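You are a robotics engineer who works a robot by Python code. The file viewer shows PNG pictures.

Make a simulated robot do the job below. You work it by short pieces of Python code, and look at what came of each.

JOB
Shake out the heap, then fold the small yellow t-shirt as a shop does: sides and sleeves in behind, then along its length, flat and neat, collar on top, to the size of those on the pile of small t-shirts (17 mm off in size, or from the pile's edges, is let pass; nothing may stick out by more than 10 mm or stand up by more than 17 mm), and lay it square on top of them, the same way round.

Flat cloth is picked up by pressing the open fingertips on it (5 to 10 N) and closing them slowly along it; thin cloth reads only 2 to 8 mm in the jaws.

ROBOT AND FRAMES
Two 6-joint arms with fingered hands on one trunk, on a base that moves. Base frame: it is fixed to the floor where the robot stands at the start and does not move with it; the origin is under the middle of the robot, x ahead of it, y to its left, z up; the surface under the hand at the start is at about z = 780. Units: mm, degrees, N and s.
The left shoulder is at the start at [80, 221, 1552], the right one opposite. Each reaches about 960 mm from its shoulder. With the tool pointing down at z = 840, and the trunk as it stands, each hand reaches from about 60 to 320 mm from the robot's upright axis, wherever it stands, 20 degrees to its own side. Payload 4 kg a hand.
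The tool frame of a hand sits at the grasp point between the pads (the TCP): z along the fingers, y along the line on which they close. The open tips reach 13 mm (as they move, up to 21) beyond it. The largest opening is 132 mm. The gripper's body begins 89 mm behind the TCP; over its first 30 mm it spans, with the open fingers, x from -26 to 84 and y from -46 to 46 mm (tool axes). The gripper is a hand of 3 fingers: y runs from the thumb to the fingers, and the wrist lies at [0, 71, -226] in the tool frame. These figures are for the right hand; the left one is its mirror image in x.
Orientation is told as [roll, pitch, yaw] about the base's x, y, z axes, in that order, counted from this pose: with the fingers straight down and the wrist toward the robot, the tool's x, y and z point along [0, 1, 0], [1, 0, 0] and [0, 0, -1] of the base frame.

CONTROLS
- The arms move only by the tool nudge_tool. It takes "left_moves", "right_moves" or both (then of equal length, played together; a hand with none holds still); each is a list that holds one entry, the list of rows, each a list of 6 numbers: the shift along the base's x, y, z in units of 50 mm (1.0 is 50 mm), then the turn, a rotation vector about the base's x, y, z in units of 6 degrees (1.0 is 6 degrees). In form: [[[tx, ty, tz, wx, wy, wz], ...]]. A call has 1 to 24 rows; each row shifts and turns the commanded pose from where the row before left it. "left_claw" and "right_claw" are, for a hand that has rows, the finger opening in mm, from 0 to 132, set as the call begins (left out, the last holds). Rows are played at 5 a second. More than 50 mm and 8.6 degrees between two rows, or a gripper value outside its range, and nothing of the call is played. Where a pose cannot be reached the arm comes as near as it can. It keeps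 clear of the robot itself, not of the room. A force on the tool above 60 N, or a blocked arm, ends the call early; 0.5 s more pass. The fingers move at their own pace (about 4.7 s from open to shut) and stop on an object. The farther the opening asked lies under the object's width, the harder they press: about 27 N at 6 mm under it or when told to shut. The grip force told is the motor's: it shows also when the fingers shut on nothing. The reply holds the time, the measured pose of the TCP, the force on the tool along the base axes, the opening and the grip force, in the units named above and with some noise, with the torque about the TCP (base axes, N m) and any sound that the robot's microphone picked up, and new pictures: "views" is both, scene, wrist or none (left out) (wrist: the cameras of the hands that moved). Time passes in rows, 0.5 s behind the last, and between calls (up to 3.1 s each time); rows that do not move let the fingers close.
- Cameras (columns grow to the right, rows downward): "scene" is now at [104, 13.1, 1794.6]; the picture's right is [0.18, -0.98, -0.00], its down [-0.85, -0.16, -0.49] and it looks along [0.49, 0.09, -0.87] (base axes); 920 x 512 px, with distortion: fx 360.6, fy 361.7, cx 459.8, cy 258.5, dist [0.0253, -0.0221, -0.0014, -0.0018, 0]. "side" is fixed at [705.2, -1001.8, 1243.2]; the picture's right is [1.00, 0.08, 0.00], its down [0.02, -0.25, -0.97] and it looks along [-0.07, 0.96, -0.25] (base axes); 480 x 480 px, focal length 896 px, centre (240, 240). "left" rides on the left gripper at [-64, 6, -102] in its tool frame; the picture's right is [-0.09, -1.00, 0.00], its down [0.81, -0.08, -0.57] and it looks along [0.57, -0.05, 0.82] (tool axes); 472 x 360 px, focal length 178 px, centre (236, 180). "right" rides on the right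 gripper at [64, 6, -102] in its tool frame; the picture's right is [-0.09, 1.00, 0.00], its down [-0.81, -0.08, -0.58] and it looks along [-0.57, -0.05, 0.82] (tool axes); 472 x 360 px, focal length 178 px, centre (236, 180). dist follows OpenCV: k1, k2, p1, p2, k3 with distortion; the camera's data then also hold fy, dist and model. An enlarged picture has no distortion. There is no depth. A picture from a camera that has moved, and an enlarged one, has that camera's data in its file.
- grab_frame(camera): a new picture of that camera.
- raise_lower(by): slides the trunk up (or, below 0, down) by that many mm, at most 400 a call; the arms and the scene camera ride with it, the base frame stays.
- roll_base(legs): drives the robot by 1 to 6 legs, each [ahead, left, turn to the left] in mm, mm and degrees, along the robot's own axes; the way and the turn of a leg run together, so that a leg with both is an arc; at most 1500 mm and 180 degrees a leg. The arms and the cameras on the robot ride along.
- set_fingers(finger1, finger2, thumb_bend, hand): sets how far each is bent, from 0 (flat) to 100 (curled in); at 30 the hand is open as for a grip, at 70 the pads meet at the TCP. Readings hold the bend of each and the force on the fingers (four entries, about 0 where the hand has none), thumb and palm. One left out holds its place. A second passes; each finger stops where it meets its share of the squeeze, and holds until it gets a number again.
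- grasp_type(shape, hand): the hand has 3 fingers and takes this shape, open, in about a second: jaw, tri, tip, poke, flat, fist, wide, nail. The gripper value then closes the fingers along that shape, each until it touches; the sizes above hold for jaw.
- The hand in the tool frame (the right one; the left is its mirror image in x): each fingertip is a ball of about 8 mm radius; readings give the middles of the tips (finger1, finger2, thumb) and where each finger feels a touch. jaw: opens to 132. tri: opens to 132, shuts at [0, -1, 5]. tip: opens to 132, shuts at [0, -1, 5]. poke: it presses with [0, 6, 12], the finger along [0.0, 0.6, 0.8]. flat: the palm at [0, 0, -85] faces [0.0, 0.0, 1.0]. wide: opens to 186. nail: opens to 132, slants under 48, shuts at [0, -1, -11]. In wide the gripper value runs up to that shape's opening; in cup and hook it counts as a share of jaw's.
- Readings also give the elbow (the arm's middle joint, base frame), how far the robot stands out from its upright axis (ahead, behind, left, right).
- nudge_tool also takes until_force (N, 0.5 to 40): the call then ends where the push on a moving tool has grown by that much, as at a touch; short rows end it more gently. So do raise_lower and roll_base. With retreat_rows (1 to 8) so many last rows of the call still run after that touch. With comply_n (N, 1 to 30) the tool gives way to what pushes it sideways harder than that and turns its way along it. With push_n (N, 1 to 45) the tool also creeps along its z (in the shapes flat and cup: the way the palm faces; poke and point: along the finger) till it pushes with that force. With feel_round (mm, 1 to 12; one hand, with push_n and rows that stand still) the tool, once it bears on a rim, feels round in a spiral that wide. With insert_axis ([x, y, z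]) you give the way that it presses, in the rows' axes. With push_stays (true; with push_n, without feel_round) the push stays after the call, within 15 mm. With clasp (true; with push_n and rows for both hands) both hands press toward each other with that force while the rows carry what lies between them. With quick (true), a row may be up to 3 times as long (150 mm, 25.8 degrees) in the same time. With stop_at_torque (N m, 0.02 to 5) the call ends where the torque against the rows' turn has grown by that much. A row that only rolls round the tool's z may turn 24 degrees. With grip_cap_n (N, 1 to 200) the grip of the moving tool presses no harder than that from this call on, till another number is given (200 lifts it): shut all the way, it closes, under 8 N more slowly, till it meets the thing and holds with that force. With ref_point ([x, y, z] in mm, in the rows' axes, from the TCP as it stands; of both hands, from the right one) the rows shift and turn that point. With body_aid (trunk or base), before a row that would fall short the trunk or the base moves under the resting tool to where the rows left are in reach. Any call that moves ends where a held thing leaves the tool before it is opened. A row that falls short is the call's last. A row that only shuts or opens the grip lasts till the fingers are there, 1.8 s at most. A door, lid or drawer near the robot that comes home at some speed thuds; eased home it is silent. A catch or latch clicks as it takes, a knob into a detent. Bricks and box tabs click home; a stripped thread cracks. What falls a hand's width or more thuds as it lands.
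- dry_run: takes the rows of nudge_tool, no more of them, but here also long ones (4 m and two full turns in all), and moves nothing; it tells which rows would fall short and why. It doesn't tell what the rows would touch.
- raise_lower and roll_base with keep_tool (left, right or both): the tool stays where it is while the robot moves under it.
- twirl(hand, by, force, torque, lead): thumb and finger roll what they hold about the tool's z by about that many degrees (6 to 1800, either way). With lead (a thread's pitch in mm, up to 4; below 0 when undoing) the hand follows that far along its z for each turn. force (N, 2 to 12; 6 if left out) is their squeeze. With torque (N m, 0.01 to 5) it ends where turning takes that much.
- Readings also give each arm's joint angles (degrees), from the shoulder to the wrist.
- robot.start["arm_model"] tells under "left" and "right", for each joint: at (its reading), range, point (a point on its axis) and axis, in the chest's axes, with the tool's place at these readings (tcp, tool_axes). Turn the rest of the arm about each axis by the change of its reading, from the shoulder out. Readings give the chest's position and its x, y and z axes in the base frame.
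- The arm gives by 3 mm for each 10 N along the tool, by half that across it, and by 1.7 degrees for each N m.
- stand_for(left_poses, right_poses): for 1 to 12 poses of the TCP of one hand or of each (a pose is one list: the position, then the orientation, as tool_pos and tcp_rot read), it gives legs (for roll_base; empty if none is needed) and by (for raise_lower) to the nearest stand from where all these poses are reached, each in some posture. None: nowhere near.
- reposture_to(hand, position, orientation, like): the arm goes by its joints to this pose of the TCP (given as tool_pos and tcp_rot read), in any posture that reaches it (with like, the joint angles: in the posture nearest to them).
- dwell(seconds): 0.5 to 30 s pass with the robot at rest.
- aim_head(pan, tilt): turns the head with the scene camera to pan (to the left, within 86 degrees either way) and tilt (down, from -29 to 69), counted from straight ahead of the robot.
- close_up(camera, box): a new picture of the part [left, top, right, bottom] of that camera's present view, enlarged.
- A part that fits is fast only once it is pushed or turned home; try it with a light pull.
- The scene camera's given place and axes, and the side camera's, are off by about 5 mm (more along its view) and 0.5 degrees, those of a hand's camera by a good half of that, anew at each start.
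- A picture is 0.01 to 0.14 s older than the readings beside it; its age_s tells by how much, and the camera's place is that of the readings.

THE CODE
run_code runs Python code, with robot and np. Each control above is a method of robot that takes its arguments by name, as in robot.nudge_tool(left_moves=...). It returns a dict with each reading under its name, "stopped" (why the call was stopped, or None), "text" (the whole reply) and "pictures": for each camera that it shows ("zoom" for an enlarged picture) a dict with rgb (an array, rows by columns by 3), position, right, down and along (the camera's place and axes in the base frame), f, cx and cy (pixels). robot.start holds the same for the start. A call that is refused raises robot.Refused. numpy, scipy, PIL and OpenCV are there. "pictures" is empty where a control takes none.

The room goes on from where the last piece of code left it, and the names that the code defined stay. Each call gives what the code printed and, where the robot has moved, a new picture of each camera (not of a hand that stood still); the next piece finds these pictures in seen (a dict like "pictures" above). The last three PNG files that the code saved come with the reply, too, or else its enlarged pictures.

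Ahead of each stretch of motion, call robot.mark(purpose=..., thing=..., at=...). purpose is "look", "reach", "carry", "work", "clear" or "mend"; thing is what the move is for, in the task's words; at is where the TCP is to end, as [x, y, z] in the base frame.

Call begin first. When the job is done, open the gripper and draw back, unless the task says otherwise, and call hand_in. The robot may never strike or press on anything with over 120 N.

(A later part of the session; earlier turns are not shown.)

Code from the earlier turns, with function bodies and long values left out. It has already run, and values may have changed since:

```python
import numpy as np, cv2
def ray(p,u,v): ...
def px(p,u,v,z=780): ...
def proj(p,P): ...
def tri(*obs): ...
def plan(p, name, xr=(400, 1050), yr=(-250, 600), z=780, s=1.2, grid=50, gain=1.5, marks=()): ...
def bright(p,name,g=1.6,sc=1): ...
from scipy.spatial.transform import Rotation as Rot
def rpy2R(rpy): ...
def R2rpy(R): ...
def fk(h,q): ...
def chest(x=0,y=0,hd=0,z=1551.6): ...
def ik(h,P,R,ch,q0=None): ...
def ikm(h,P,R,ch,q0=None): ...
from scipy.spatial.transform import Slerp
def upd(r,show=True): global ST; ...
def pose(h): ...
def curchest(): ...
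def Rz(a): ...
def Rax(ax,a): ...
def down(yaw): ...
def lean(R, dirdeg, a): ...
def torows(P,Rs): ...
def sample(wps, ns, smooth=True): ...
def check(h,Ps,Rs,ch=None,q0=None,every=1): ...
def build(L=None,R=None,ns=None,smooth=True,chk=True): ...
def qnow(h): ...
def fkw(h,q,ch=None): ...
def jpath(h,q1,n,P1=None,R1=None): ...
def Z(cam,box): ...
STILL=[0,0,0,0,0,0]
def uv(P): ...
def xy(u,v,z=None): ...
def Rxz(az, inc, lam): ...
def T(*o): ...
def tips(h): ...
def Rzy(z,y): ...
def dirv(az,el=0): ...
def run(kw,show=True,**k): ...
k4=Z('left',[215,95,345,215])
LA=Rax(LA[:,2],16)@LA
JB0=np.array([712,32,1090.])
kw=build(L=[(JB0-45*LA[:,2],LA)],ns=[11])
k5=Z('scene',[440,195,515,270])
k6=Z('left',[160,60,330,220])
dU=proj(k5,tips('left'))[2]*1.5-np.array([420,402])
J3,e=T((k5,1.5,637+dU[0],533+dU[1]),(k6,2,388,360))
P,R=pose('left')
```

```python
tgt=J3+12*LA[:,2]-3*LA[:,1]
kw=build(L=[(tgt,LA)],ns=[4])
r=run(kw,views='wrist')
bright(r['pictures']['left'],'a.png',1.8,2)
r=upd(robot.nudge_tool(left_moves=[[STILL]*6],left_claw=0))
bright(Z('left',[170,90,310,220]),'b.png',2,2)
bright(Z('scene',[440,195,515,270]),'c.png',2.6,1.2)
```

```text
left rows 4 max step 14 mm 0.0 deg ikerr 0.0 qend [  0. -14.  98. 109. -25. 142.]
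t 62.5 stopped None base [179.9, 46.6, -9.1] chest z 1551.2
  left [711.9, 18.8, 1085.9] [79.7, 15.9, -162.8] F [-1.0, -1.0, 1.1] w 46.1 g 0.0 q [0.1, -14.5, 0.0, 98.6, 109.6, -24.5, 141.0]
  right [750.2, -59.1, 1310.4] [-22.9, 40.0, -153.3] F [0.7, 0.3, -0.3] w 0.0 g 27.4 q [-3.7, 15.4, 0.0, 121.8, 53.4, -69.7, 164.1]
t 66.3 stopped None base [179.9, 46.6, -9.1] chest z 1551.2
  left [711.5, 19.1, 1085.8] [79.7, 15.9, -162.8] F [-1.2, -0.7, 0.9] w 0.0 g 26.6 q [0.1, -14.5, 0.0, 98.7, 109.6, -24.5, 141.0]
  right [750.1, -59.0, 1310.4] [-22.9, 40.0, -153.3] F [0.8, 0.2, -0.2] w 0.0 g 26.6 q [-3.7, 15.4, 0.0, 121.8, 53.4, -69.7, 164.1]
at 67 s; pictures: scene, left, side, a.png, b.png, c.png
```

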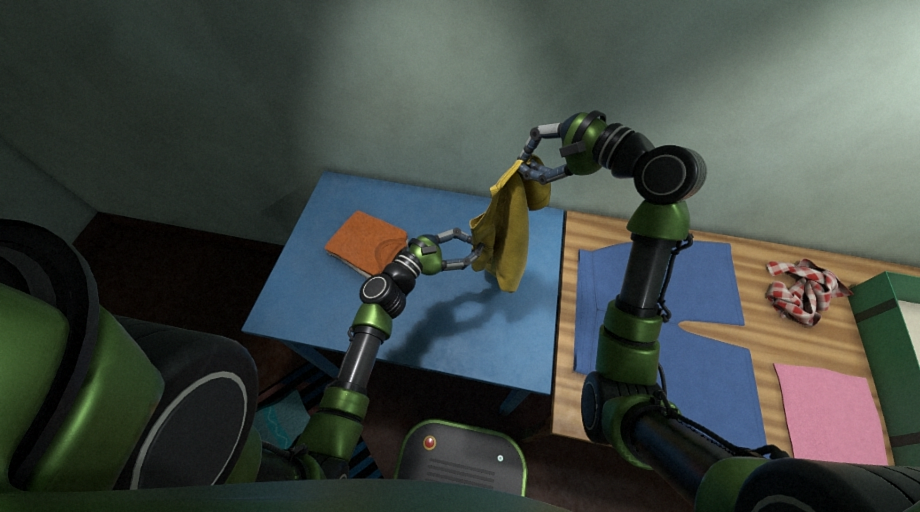

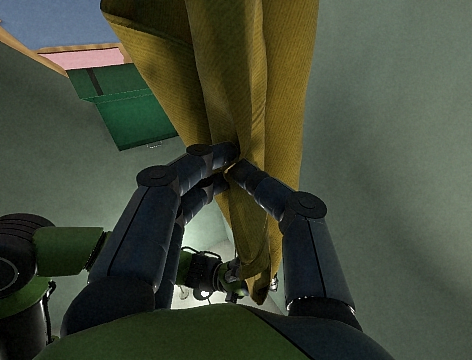

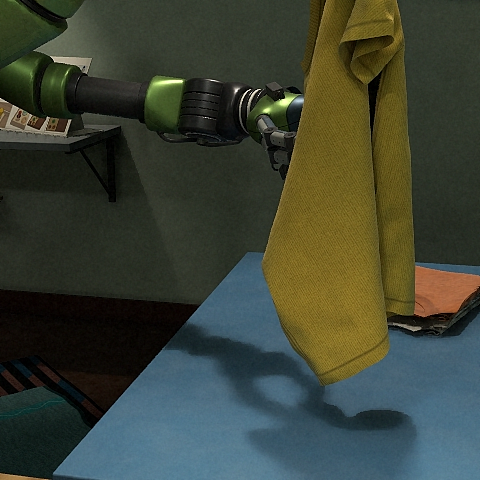

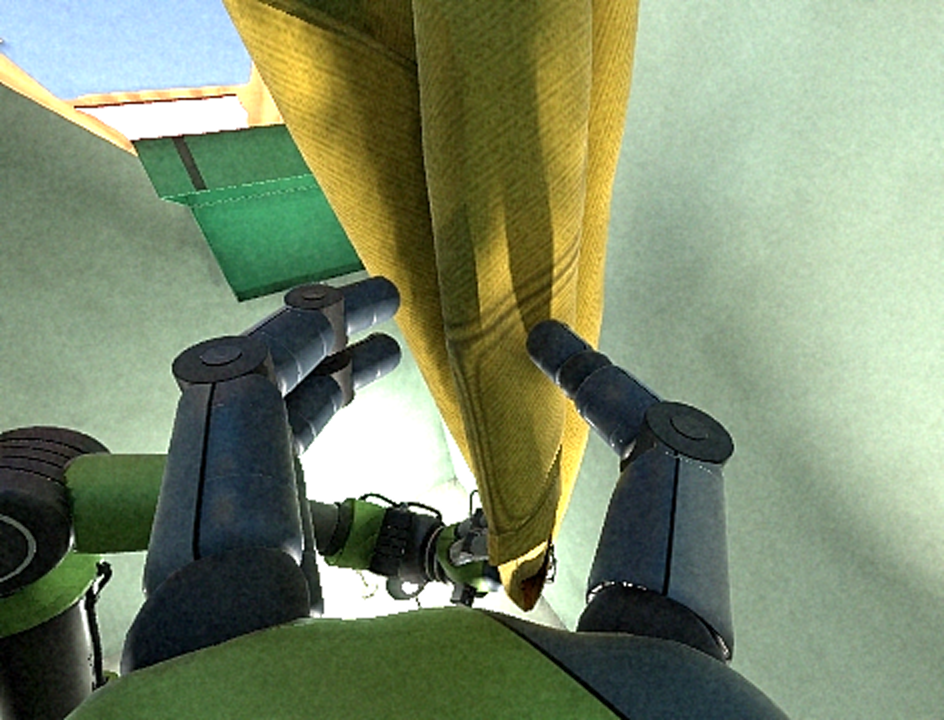

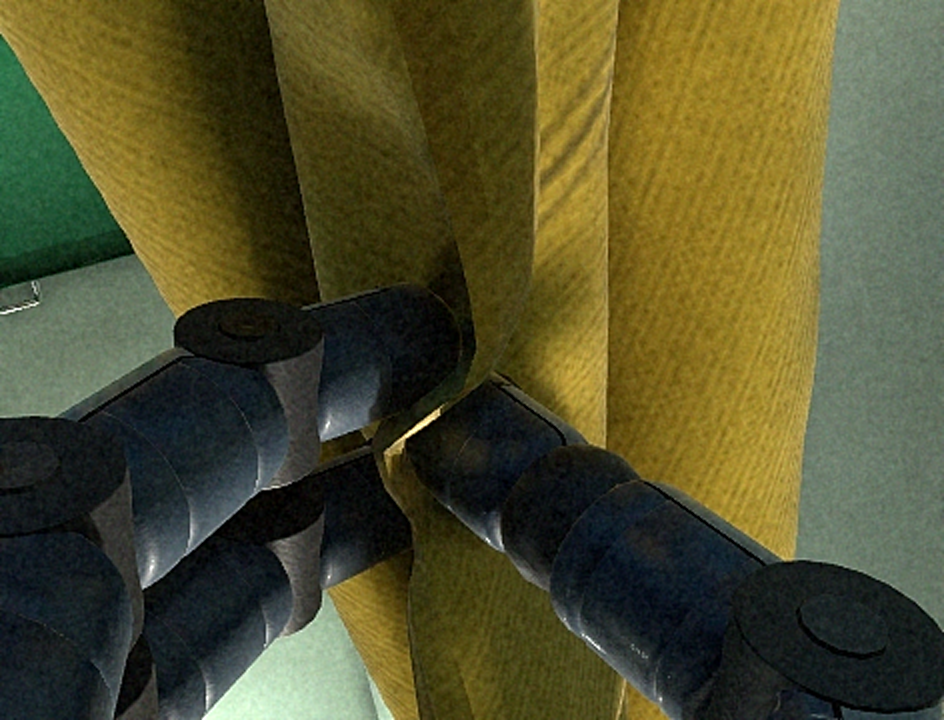

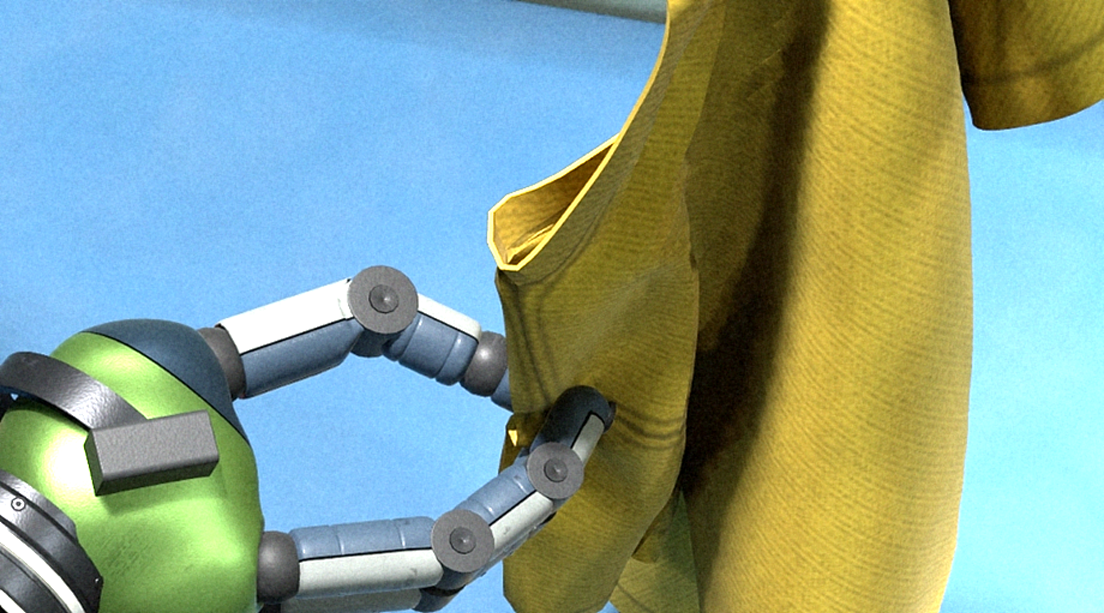

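```python
HD=-9.3
def mir(yaw,ld,ln,h):
    # angles given for the right hand, relative to the table's depth direction
    s=1 if h=='right' else -1
    return lean(down(HD+s*yaw),HD+s*ld,ln)
RH=mir(-138,60,35,'right');LH=mir(-138,60,35,'left')
robot.mark(purpose='work',thing='spread the yellow t-shirt by its shoulders',at=list(xy(260,331,1290)))
sl=Slerp([0,1],Rot.from_matrix([pose('left')[1],LH]))
sr=Slerp([0,1],Rot.from_matrix([pose('right')[1],RH]))
Lw=[([738,65,1170],sl(0.5).as_matrix()),(xy(260,330,1290),LH)]
Rw=[([740,-100,1300],sr(0.5).as_matrix()),(xy(260,100,1290),RH)]
a_,_=sample([pose('left')]+Lw,[6,6]);b_,_=sample([pose('right')]+Rw,[6,6]);print(np.linalg.norm(a_-b_,axis=1))
kw=build(L=Lw,R=Rw,ns=[6,6])
r=run(kw)
bright(Z('scene',[400,130,600,320]),'a.png',2.2,1.5)
```

```text
[240.9 233.7 227.1 221.3 216.5 212.7 210.1 208.7 209.  211.2 215.5 221.8 230. ]
left rows 12 max step 23 mm 5.9 deg ikerr 0.0 qend [  9.  16. 123.  55. -83. 157.]
right rows 12 max step 7 mm 1.0 deg ikerr 0.0 qend [  4.  15. 125.  50. -80. 160.]
t 69.5 stopped None base [179.9, 46.6, -9.1] chest z 1551.2
  left [768.0, 86.6, 1289.5] [12.4, 32.9, 132.5] F [0.0, -0.3, -0.4] w 0.0 g 27.1 q [9.1, 15.6, 0.0, 124.4, 54.8, -83.2, 157.5]
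  right [730.3, -140.8, 1289.9] [-12.4, 33.1, -150.8] F [0.2, 0.1, -0.2] w 0.0 g 27.0 q [3.9, 14.6, 0.0, 125.9, 50.0, -80.4, 160.2]
at 70 s; pictures: scene, right, left, side, a.png
```

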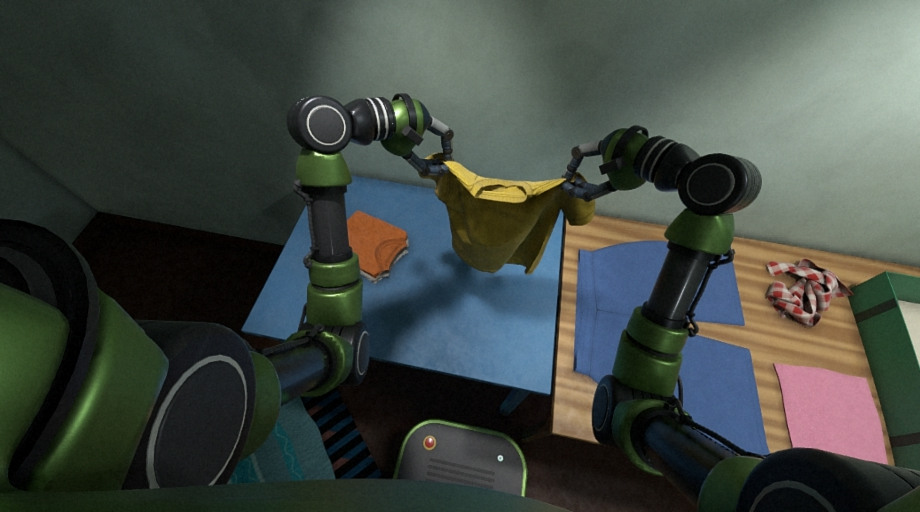

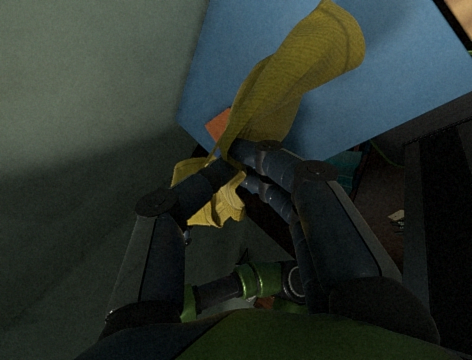

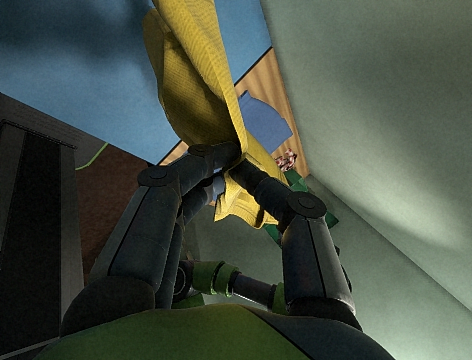

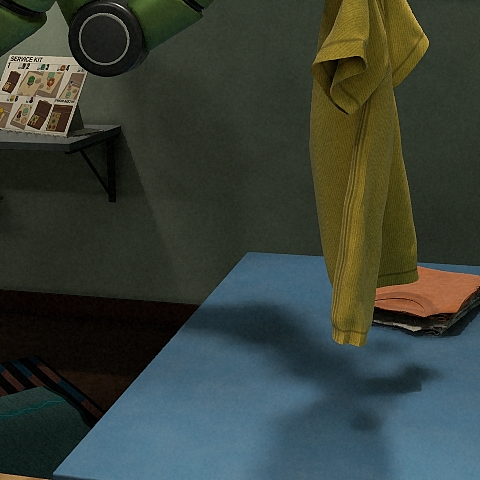

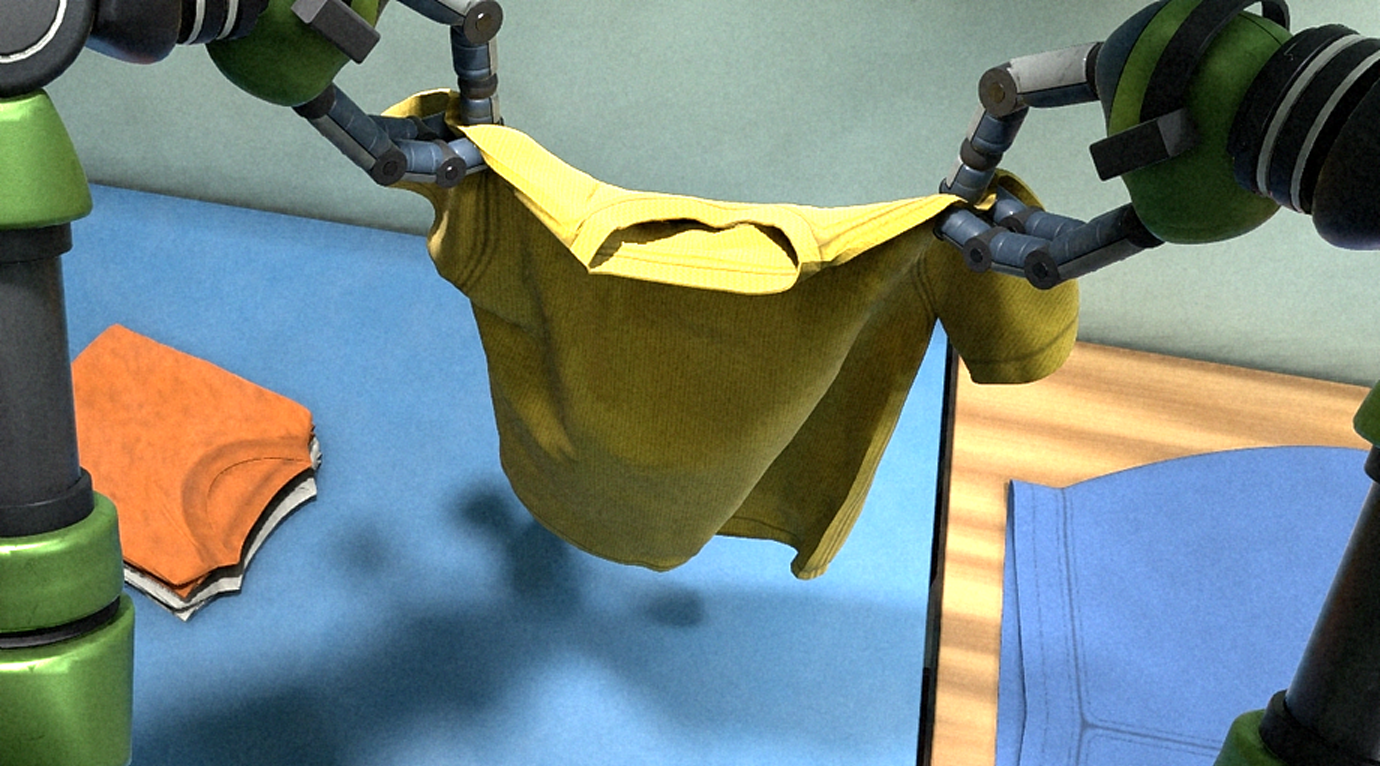

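```python
robot.mark(purpose='work',thing='shake out the yellow t-shirt',at=list(xy(260,352,1290)))
VC=235
def both(seq,half,RL_=None,RR_=None):
    L=[(xy(u,VC+half,z),RL_ if RL_ is not None else LH) for u,z in seq]
    R=[(xy(u,VC-half,z),RR_ if RR_ is not None else RH) for u,z in seq]
    return L,R
seq=[(260,1290),(260,1290),(310,1350),(310,1350),(230,1255),(230,1255),(310,1350),(310,1350),(230,1255),(230,1255),(260,1290),(260,1290)]
L,R=both(seq,119.5)
kw=build(L=L,R=R,ns=[2]+[1]*11,smooth=False)
r=run(kw,quick=True)
bright(Z('scene',[400,130,600,320]),'a.png',2.2,1.5)
```

```text
left rows 13 max step 124 mm 0.1 deg ikerr 0.0 qend [ 13.  16. 123.  58. -85. 155.]
right rows 13 max step 124 mm 0.1 deg ikerr 0.0 qend [  1.  15. 125.  48. -79. 161.]
t 74.5 stopped None base [179.8, 46.6, -9.1] chest z 1551.2
  left [771.8, 112.1, 1289.6] [11.9, 32.9, 132.3] F [0.2, -0.8, -1.1] w 0.0 g 27.0 q [12.7, 16.1, 0.0, 123.5, 57.5, -84.9, 155.6]
  right [733.2, -124.0, 1289.1] [-11.9, 33.1, -150.9] F [0.3, 0.0, -0.2] w 0.0 g 26.5 q [1.2, 14.4, 0.0, 126.0, 47.2, -78.9, 161.1]
at 75 s; pictures: scene, right, left, side, a.png
```

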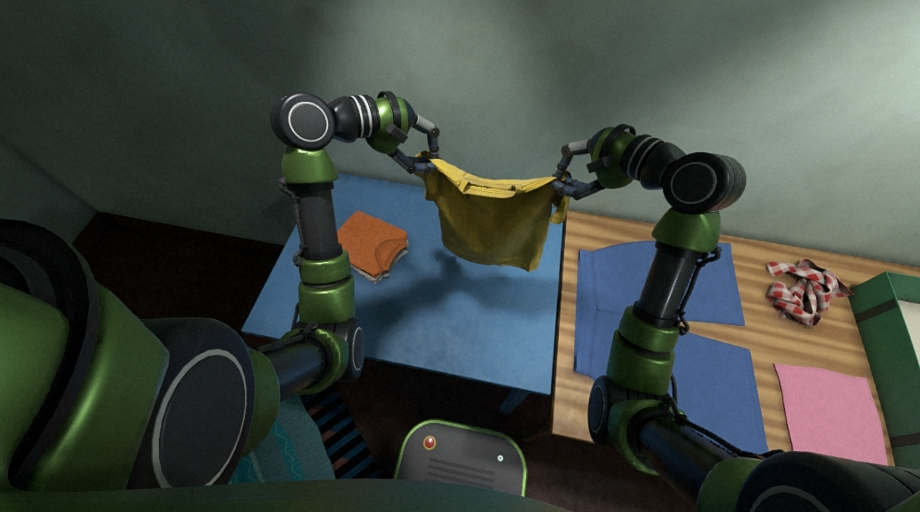

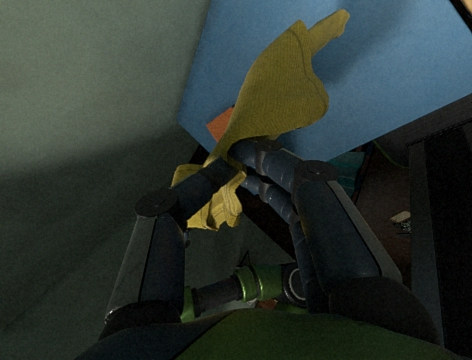

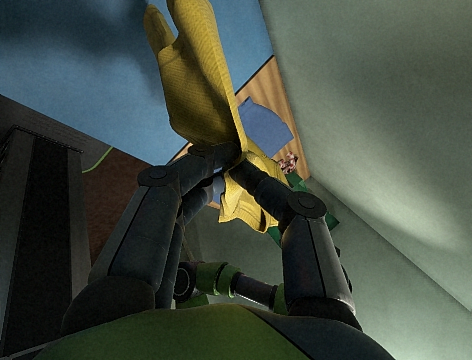

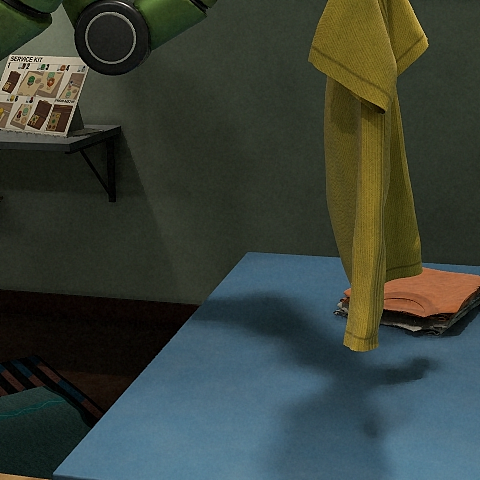

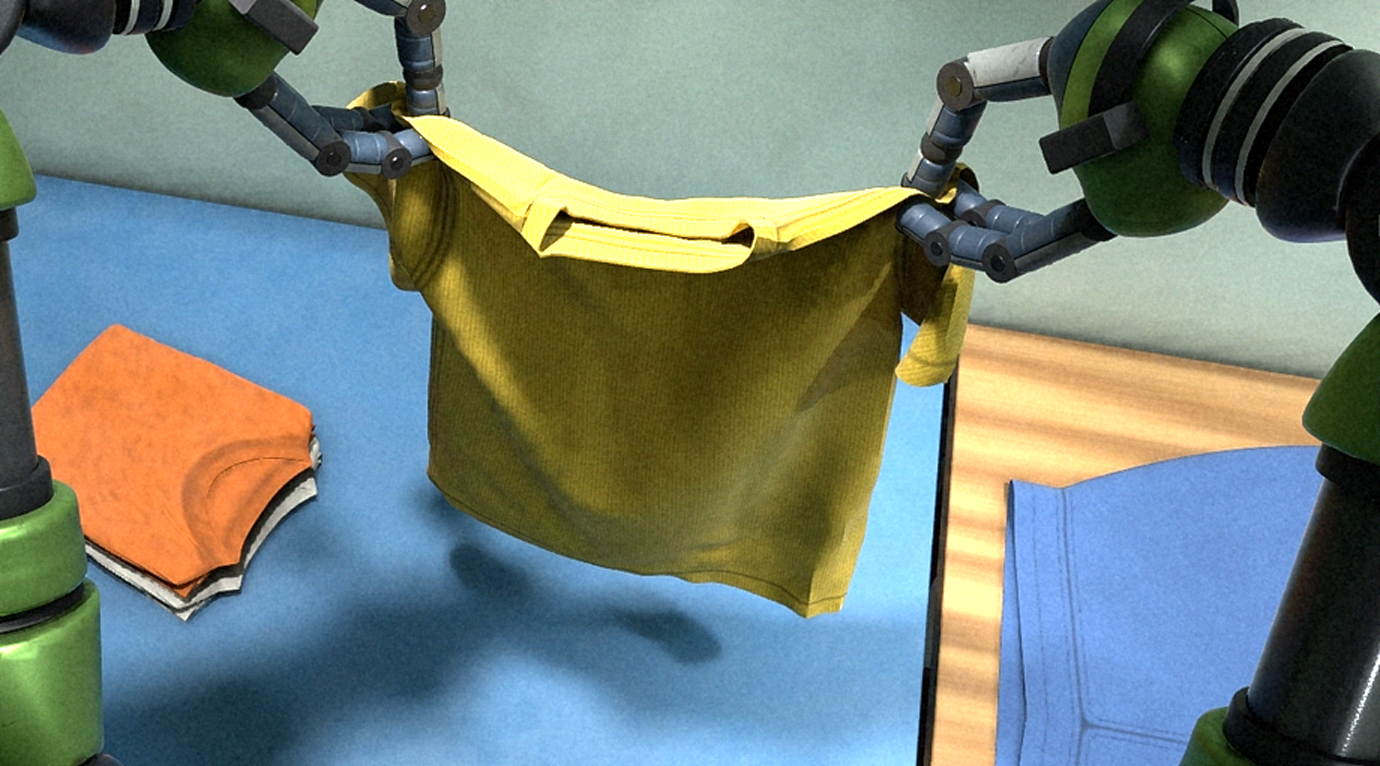

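```python
c0,Rc0=curchest(); print(uv(c0))
def chest_at(u,v,z,hd=-9.1):
    return xy(u,v,z),Rz(hd)
vb=uv(c0)[1]
def tst(h,P,R,ch,q0=None):
    q,e,pts=ik(h,P,R,ch,q0 if q0 is not None else qnow(h)); return np.round(q).astype(int).tolist(),round(e,1)
for (bu,bz,hu,hz,o) in [(-312,1551,125,1230,(-138,60,35)),(-312,1551,125,1230,(-138,50,45)),(-312,1551,150,1230,(-138,50,45)),
                        (-480,1321,0,900,(-142,60,20)),(-480,1321,200,850,(-148,60,5)),(-290,1321,380,800,(-150,0,0)),(-290,1321,380,800,(-155,180,10)),(-260,1321,380,800,(-155,180,20))]:
    ch=chest_at(bu,vb,bz)
    print(bu,bz,hu,hz,o,tst('left',xy(hu,VC+120,hz),mir(*o,'left'),ch),tst('right',xy(hu,VC-120,hz),mir(*o,'right'),ch))
```

```text
[-310.  193.]
-312 1551 125 1230 (-138, 60, 35) ([19, -8, 140, 63, -85, 147], 0.0) ([2, -10, 142, 49, -74, 155], 0.0)
-312 1551 125 1230 (-138, 50, 45) ([23, -16, 139, 73, -75, 133], 0.0) ([3, -19, 142, 59, -59, 140], 0.0)
-312 1551 150 1230 (-138, 50, 45) ([21, -12, 136, 71, -74, 134], 0.0) ([3, -15, 139, 58, -60, 141], 0.0)
-480 1321 0 900 (-142, 60, 20) ([9, -5, 126, 44, -80, 145], 0.0) ([-6, -6, 127, 33, -72, 156], 0.0)
-480 1321 200 850 (-148, 60, 5) ([-1, 26, 81, 25, -70, 149], 0.0) ([-9, 27, 80, 19, -67, 157], 0.0)
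-290 1321 380 800 (-150, 0, 0) ([-3, 25, 76, 19, -66, 150], 0.0) ([-11, 26, 74, 13, -62, 159], 0.0)
-290 1321 380 800 (-155, 180, 10) ([-3, 32, 66, 15, -71, 158], 0.0) ([-11, 33, 64, 11, -68, 166], 0.0)
-260 1321 380 800 (-155, 180, 20) ([-3, 34, 63, 15, -79, 160], 0.0) ([-11, 35, 60, 13, -76, 168], 0.0)
at 75 s; pictures: none, as the robot has not moved
```

```python
robot.mark(purpose='work',thing='lay the yellow t-shirt flat, face down',at=list(xy(370,VC+120,800)))
L,R=both([(130,1230)],119.5)
r=run(build(L=L,R=R,ns=[6]))
r=upd(robot.roll_base(legs=[[-175,0,0]]))
r=upd(robot.raise_lower(by=-230))
print(uv(pose('left')[0]),uv(pose('right')[0]))
o1=(-142,60,20);o2=(-148,60,5)
L=[(xy(-15,VC+119.5,900),mir(*o1,'left')),(xy(170,VC+119.5,860),mir(*o2,'left'))]
R=[(xy(-15,VC-119.5,900),mir(*o1,'right')),(xy(170,VC-119.5,860),mir(*o2,'right'))]
r=run(build(L=L,R=R,ns=[5,10]))
```

```text
left rows 6 max step 24 mm 0.1 deg ikerr 0.0 qend [ 19.  -7. 139.  63. -85. 147.]
right rows 6 max step 24 mm 0.0 deg ikerr 0.0 qend [  2. -10. 142.  49. -74. 155.]
t 77.9 stopped None base [179.9, 46.6, -9.1] chest z 1551.2
  left [644.2, 131.8, 1230.0] [12.3, 33.3, 132.1] F [0.0, -0.1, -0.1] w 0.0 g 27.2 q [19.1, -7.3, 0.0, 139.5, 63.5, -85.0, 147.1]
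  right [602.4, -104.0, 1230.6] [-12.6, 32.8, -151.4] F [0.4, 0.0, 0.0] w 0.0 g 27.7 q [2.0, -10.5, 0.0, 142.8, 49.4, -74.1, 155.2]
t 80.3 stopped None base [5.1, 72.2, -8.8] chest z 1551.2
  left [471.5, 158.7, 1229.9] [12.4, 33.3, 132.1] F [-0.7, -0.3, -0.2] w 0.0 g 27.4 q [19.1, -7.3, 0.0, 139.5, 63.5, -85.0, 147.1]
  right [429.4, -77.2, 1230.6] [-12.6, 32.8, -151.4] F [0.4, 0.3, 0.0] w 0.0 g 26.7 q [2.1, -10.5, 0.0, 142.9, 49.5, -74.2, 155.2]
t 84.0 stopped None base [5.3, 72.1, -8.8] chest z 1321.3
  left [470.4, 158.4, 1001.0] [12.3, 33.4, 132.1] F [-0.1, -0.8, -0.3] w 0.0 g 27.4 q [19.0, -7.3, 0.0, 139.6, 63.5, -85.0, 147.1]
  right [428.5, -76.9, 1001.6] [-12.6, 32.9, -151.3] F [0.2, 0.4, 0.1] w 0.0 g 26.9 q [2.0, -10.5, 0.0, 143.0, 49.4, -74.2, 155.3]
[-44.3 352.5] [-47.5 113.4]
left rows 15 max step 26 mm 3.2 deg ikerr 0.0 qend [ -1.  23.  88.  24. -73. 150.]
right rows 15 max step 26 mm 3.1 deg ikerr 0.0 qend [-10.  24.  87.  18. -70. 159.]
t 88.7 stopped None base [5.3, 72.1, -8.8] chest z 1321.3
  left [681.5, 126.6, 859.3] [2.3, 4.5, 138.8] F [-0.5, -0.4, -0.5] w 0.0 g 27.0 q [-0.9, 21.8, 0.0, 90.2, 24.1, -74.1, 150.6]
  right [645.3, -109.9, 858.1] [-2.5, 4.4, -157.2] F [-0.4, 0.2, -0.4] w 0.0 g 26.4 q [-9.6, 22.9, 0.0, 88.3, 18.2, -70.2, 159.0]
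at 89 s; pictures: scene, right, left, side
```

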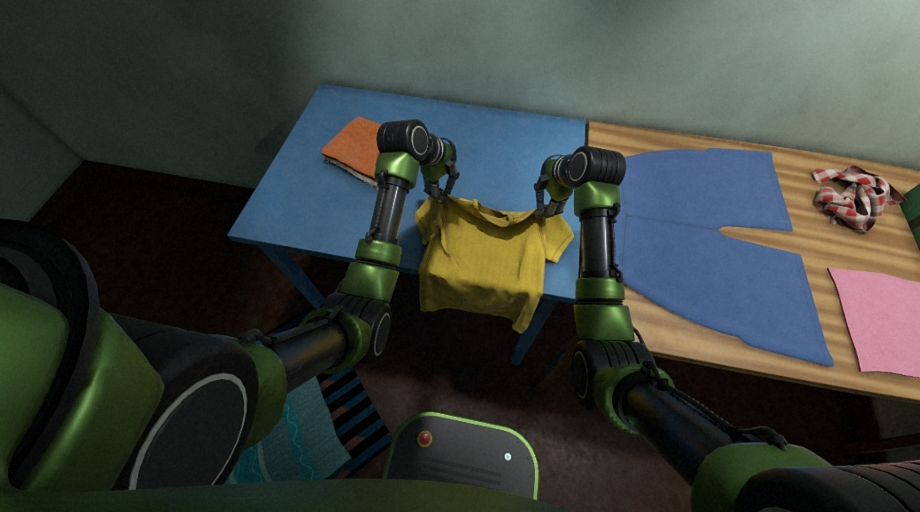

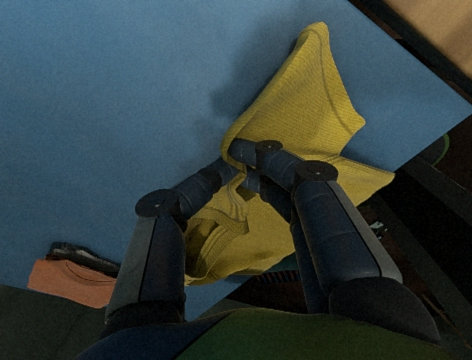

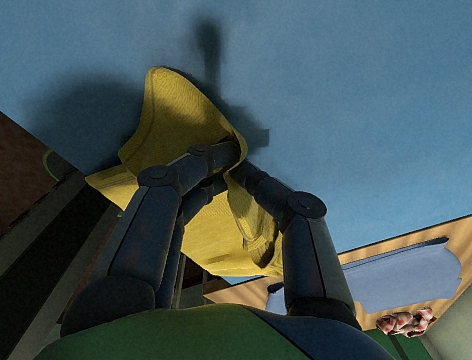

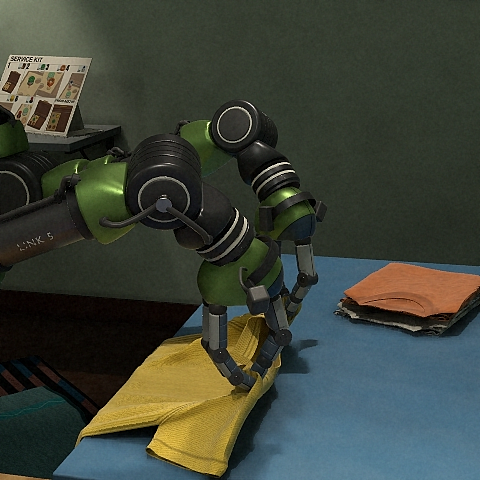

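```python
r=upd(robot.roll_base(legs=[[175,0,0]]))
print(uv(pose('left')[0]),uv(pose('right')[0]))
m1=Z('scene',[370,170,620,370]);bright(m1,'a.png',1.7,1.5)
m2=Z('side',[230,270,480,470]);bright(m2,'b.png',1.8,2)
```

```text
t 91.8 stopped None base [182.2, 45.2, -8.8] chest z 1321.3
  left [853.4, 99.4, 859.7] [2.3, 4.5, 138.8] F [-0.8, -0.1, -1.1] w 0.0 g 27.0 q [-0.9, 21.7, 0.0, 90.3, 24.0, -74.1, 150.7]
  right [817.3, -137.1, 858.5] [-2.4, 4.5, -157.2] F [-0.1, 1.0, -0.2] w 0.0 g 27.0 q [-9.6, 22.8, 0.0, 88.5, 18.2, -70.3, 158.9]
[343.3 356.3] [346. 117.]
at 92 s; pictures: scene, right, left, side, a.png, b.png
```

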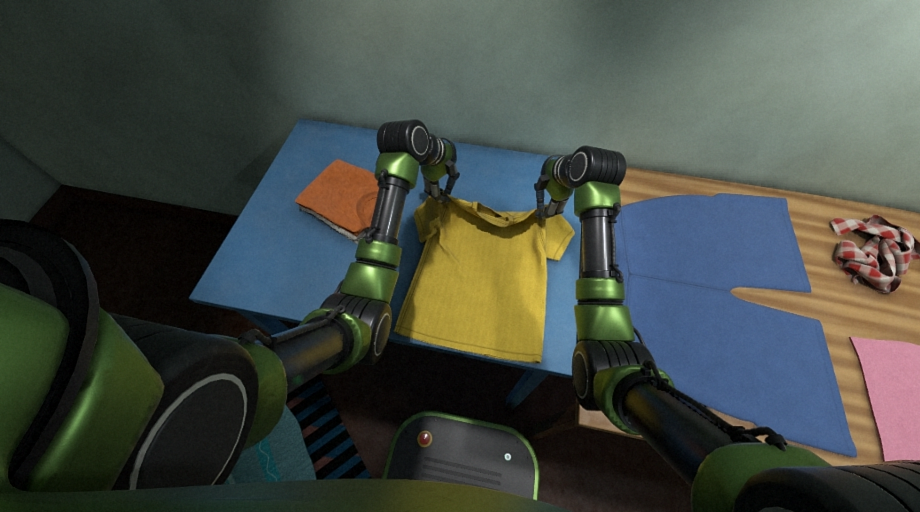

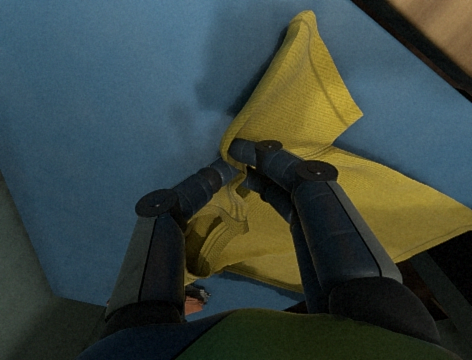

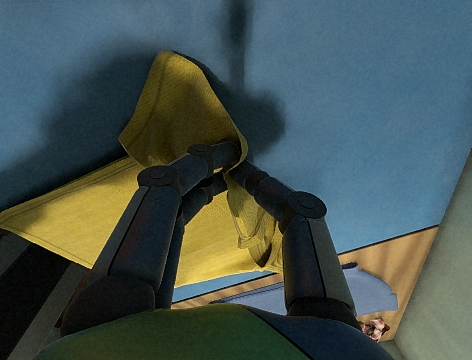

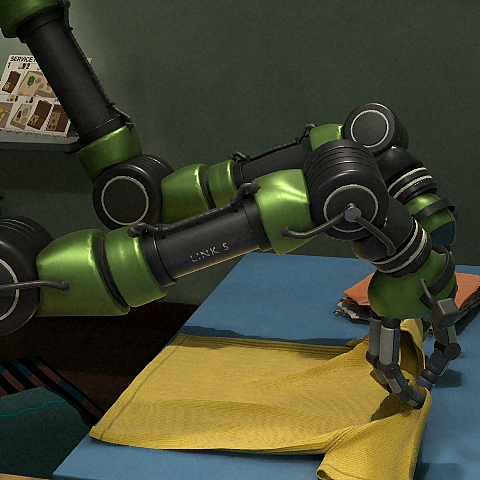

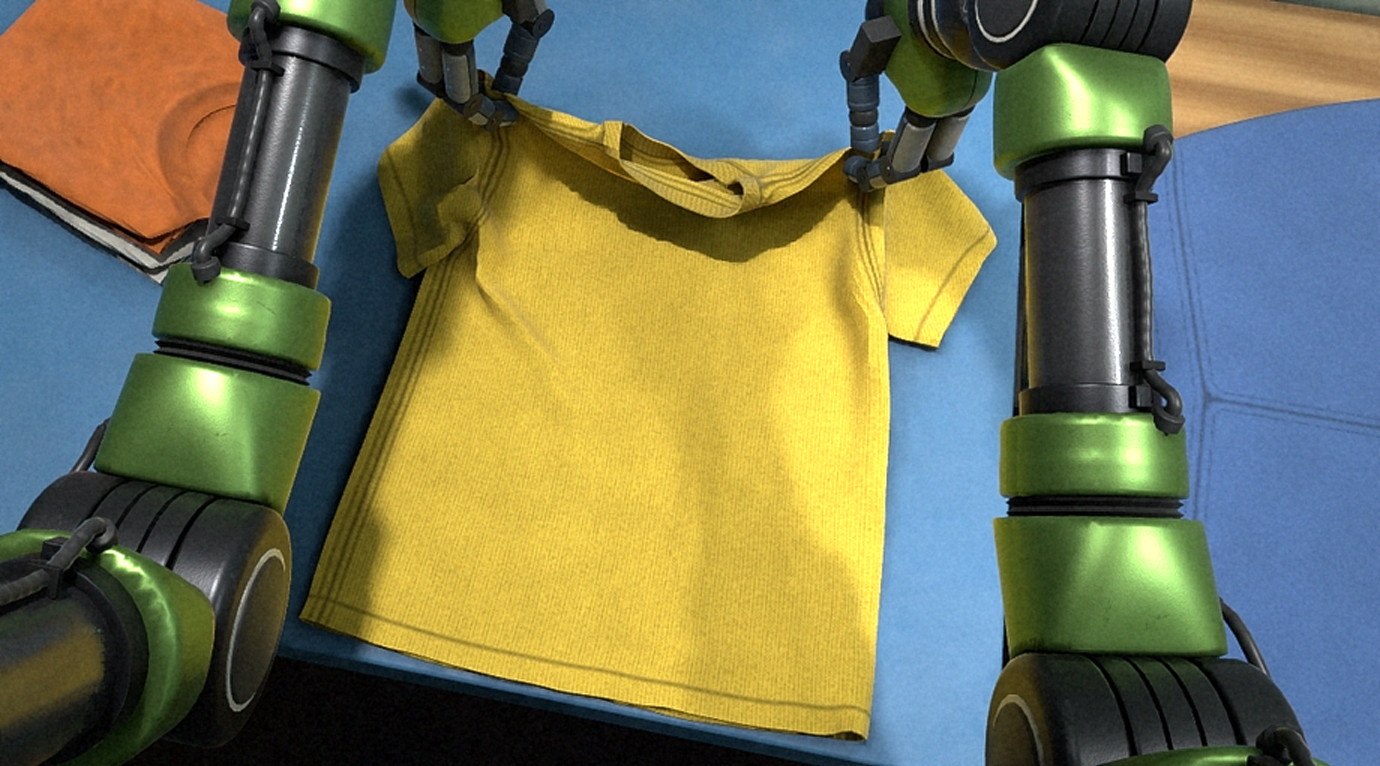

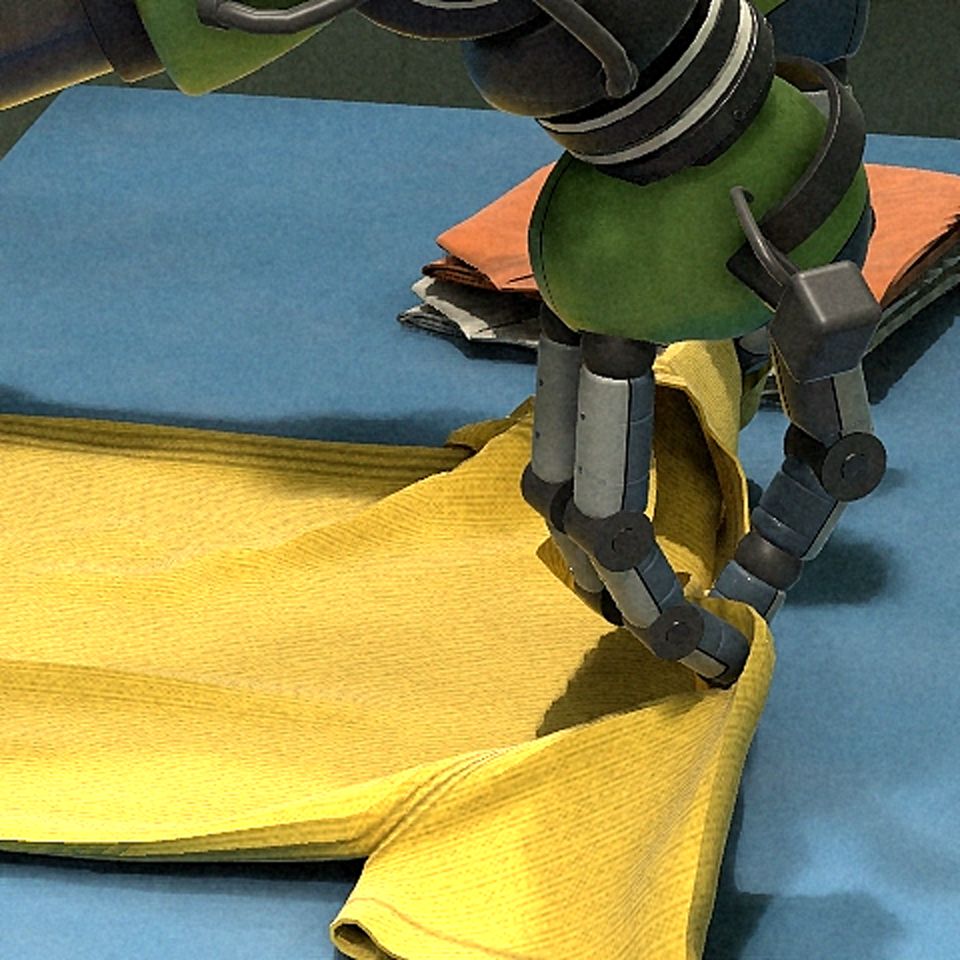

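```python
o3=(-152,180,22)
L=[(xy(352,VC+121,835),mir(-150,180,12,'left')),(xy(360,VC+121,803),mir(*o3,'left'))]
R=[(xy(352,VC-119,835),mir(-150,180,12,'right')),(xy(360,VC-119,803),mir(*o3,'right'))]
r=run(build(L=L,R=R,ns=[3,4]))
m1=Z('scene',[370,170,620,370]);bright(m1,'a.png',1.7,1.5)
m2=Z('side',[230,270,480,470]);bright(m2,'b.png',1.8,2)
```

```text
left rows 7 max step 9 mm 5.1 deg ikerr 0.0 qend [ -3.  43.  48.  18. -76. 156.]
right rows 7 max step 8 mm 5.1 deg ikerr 0.0 qend [-10.  44.  45.  16. -72. 163.]
t 94.7 stopped None base [182.1, 45.1, -8.8] chest z 1321.3
  left [870.1, 96.6, 803.6] [10.6, -19.0, 140.8] F [-1.0, -0.1, -0.3] w 0.0 g 26.8 q [-2.8, 40.8, 0.0, 51.6, 17.4, -77.3, 156.2]
  right [831.6, -140.0, 802.7] [-10.9, -19.0, -159.4] F [-0.4, 0.0, 0.4] w 0.0 g 27.2 q [-9.6, 42.4, 0.0, 48.6, 15.6, -73.8, 163.5]
at 95 s; pictures: scene, right, left, side, a.png, b.png
```

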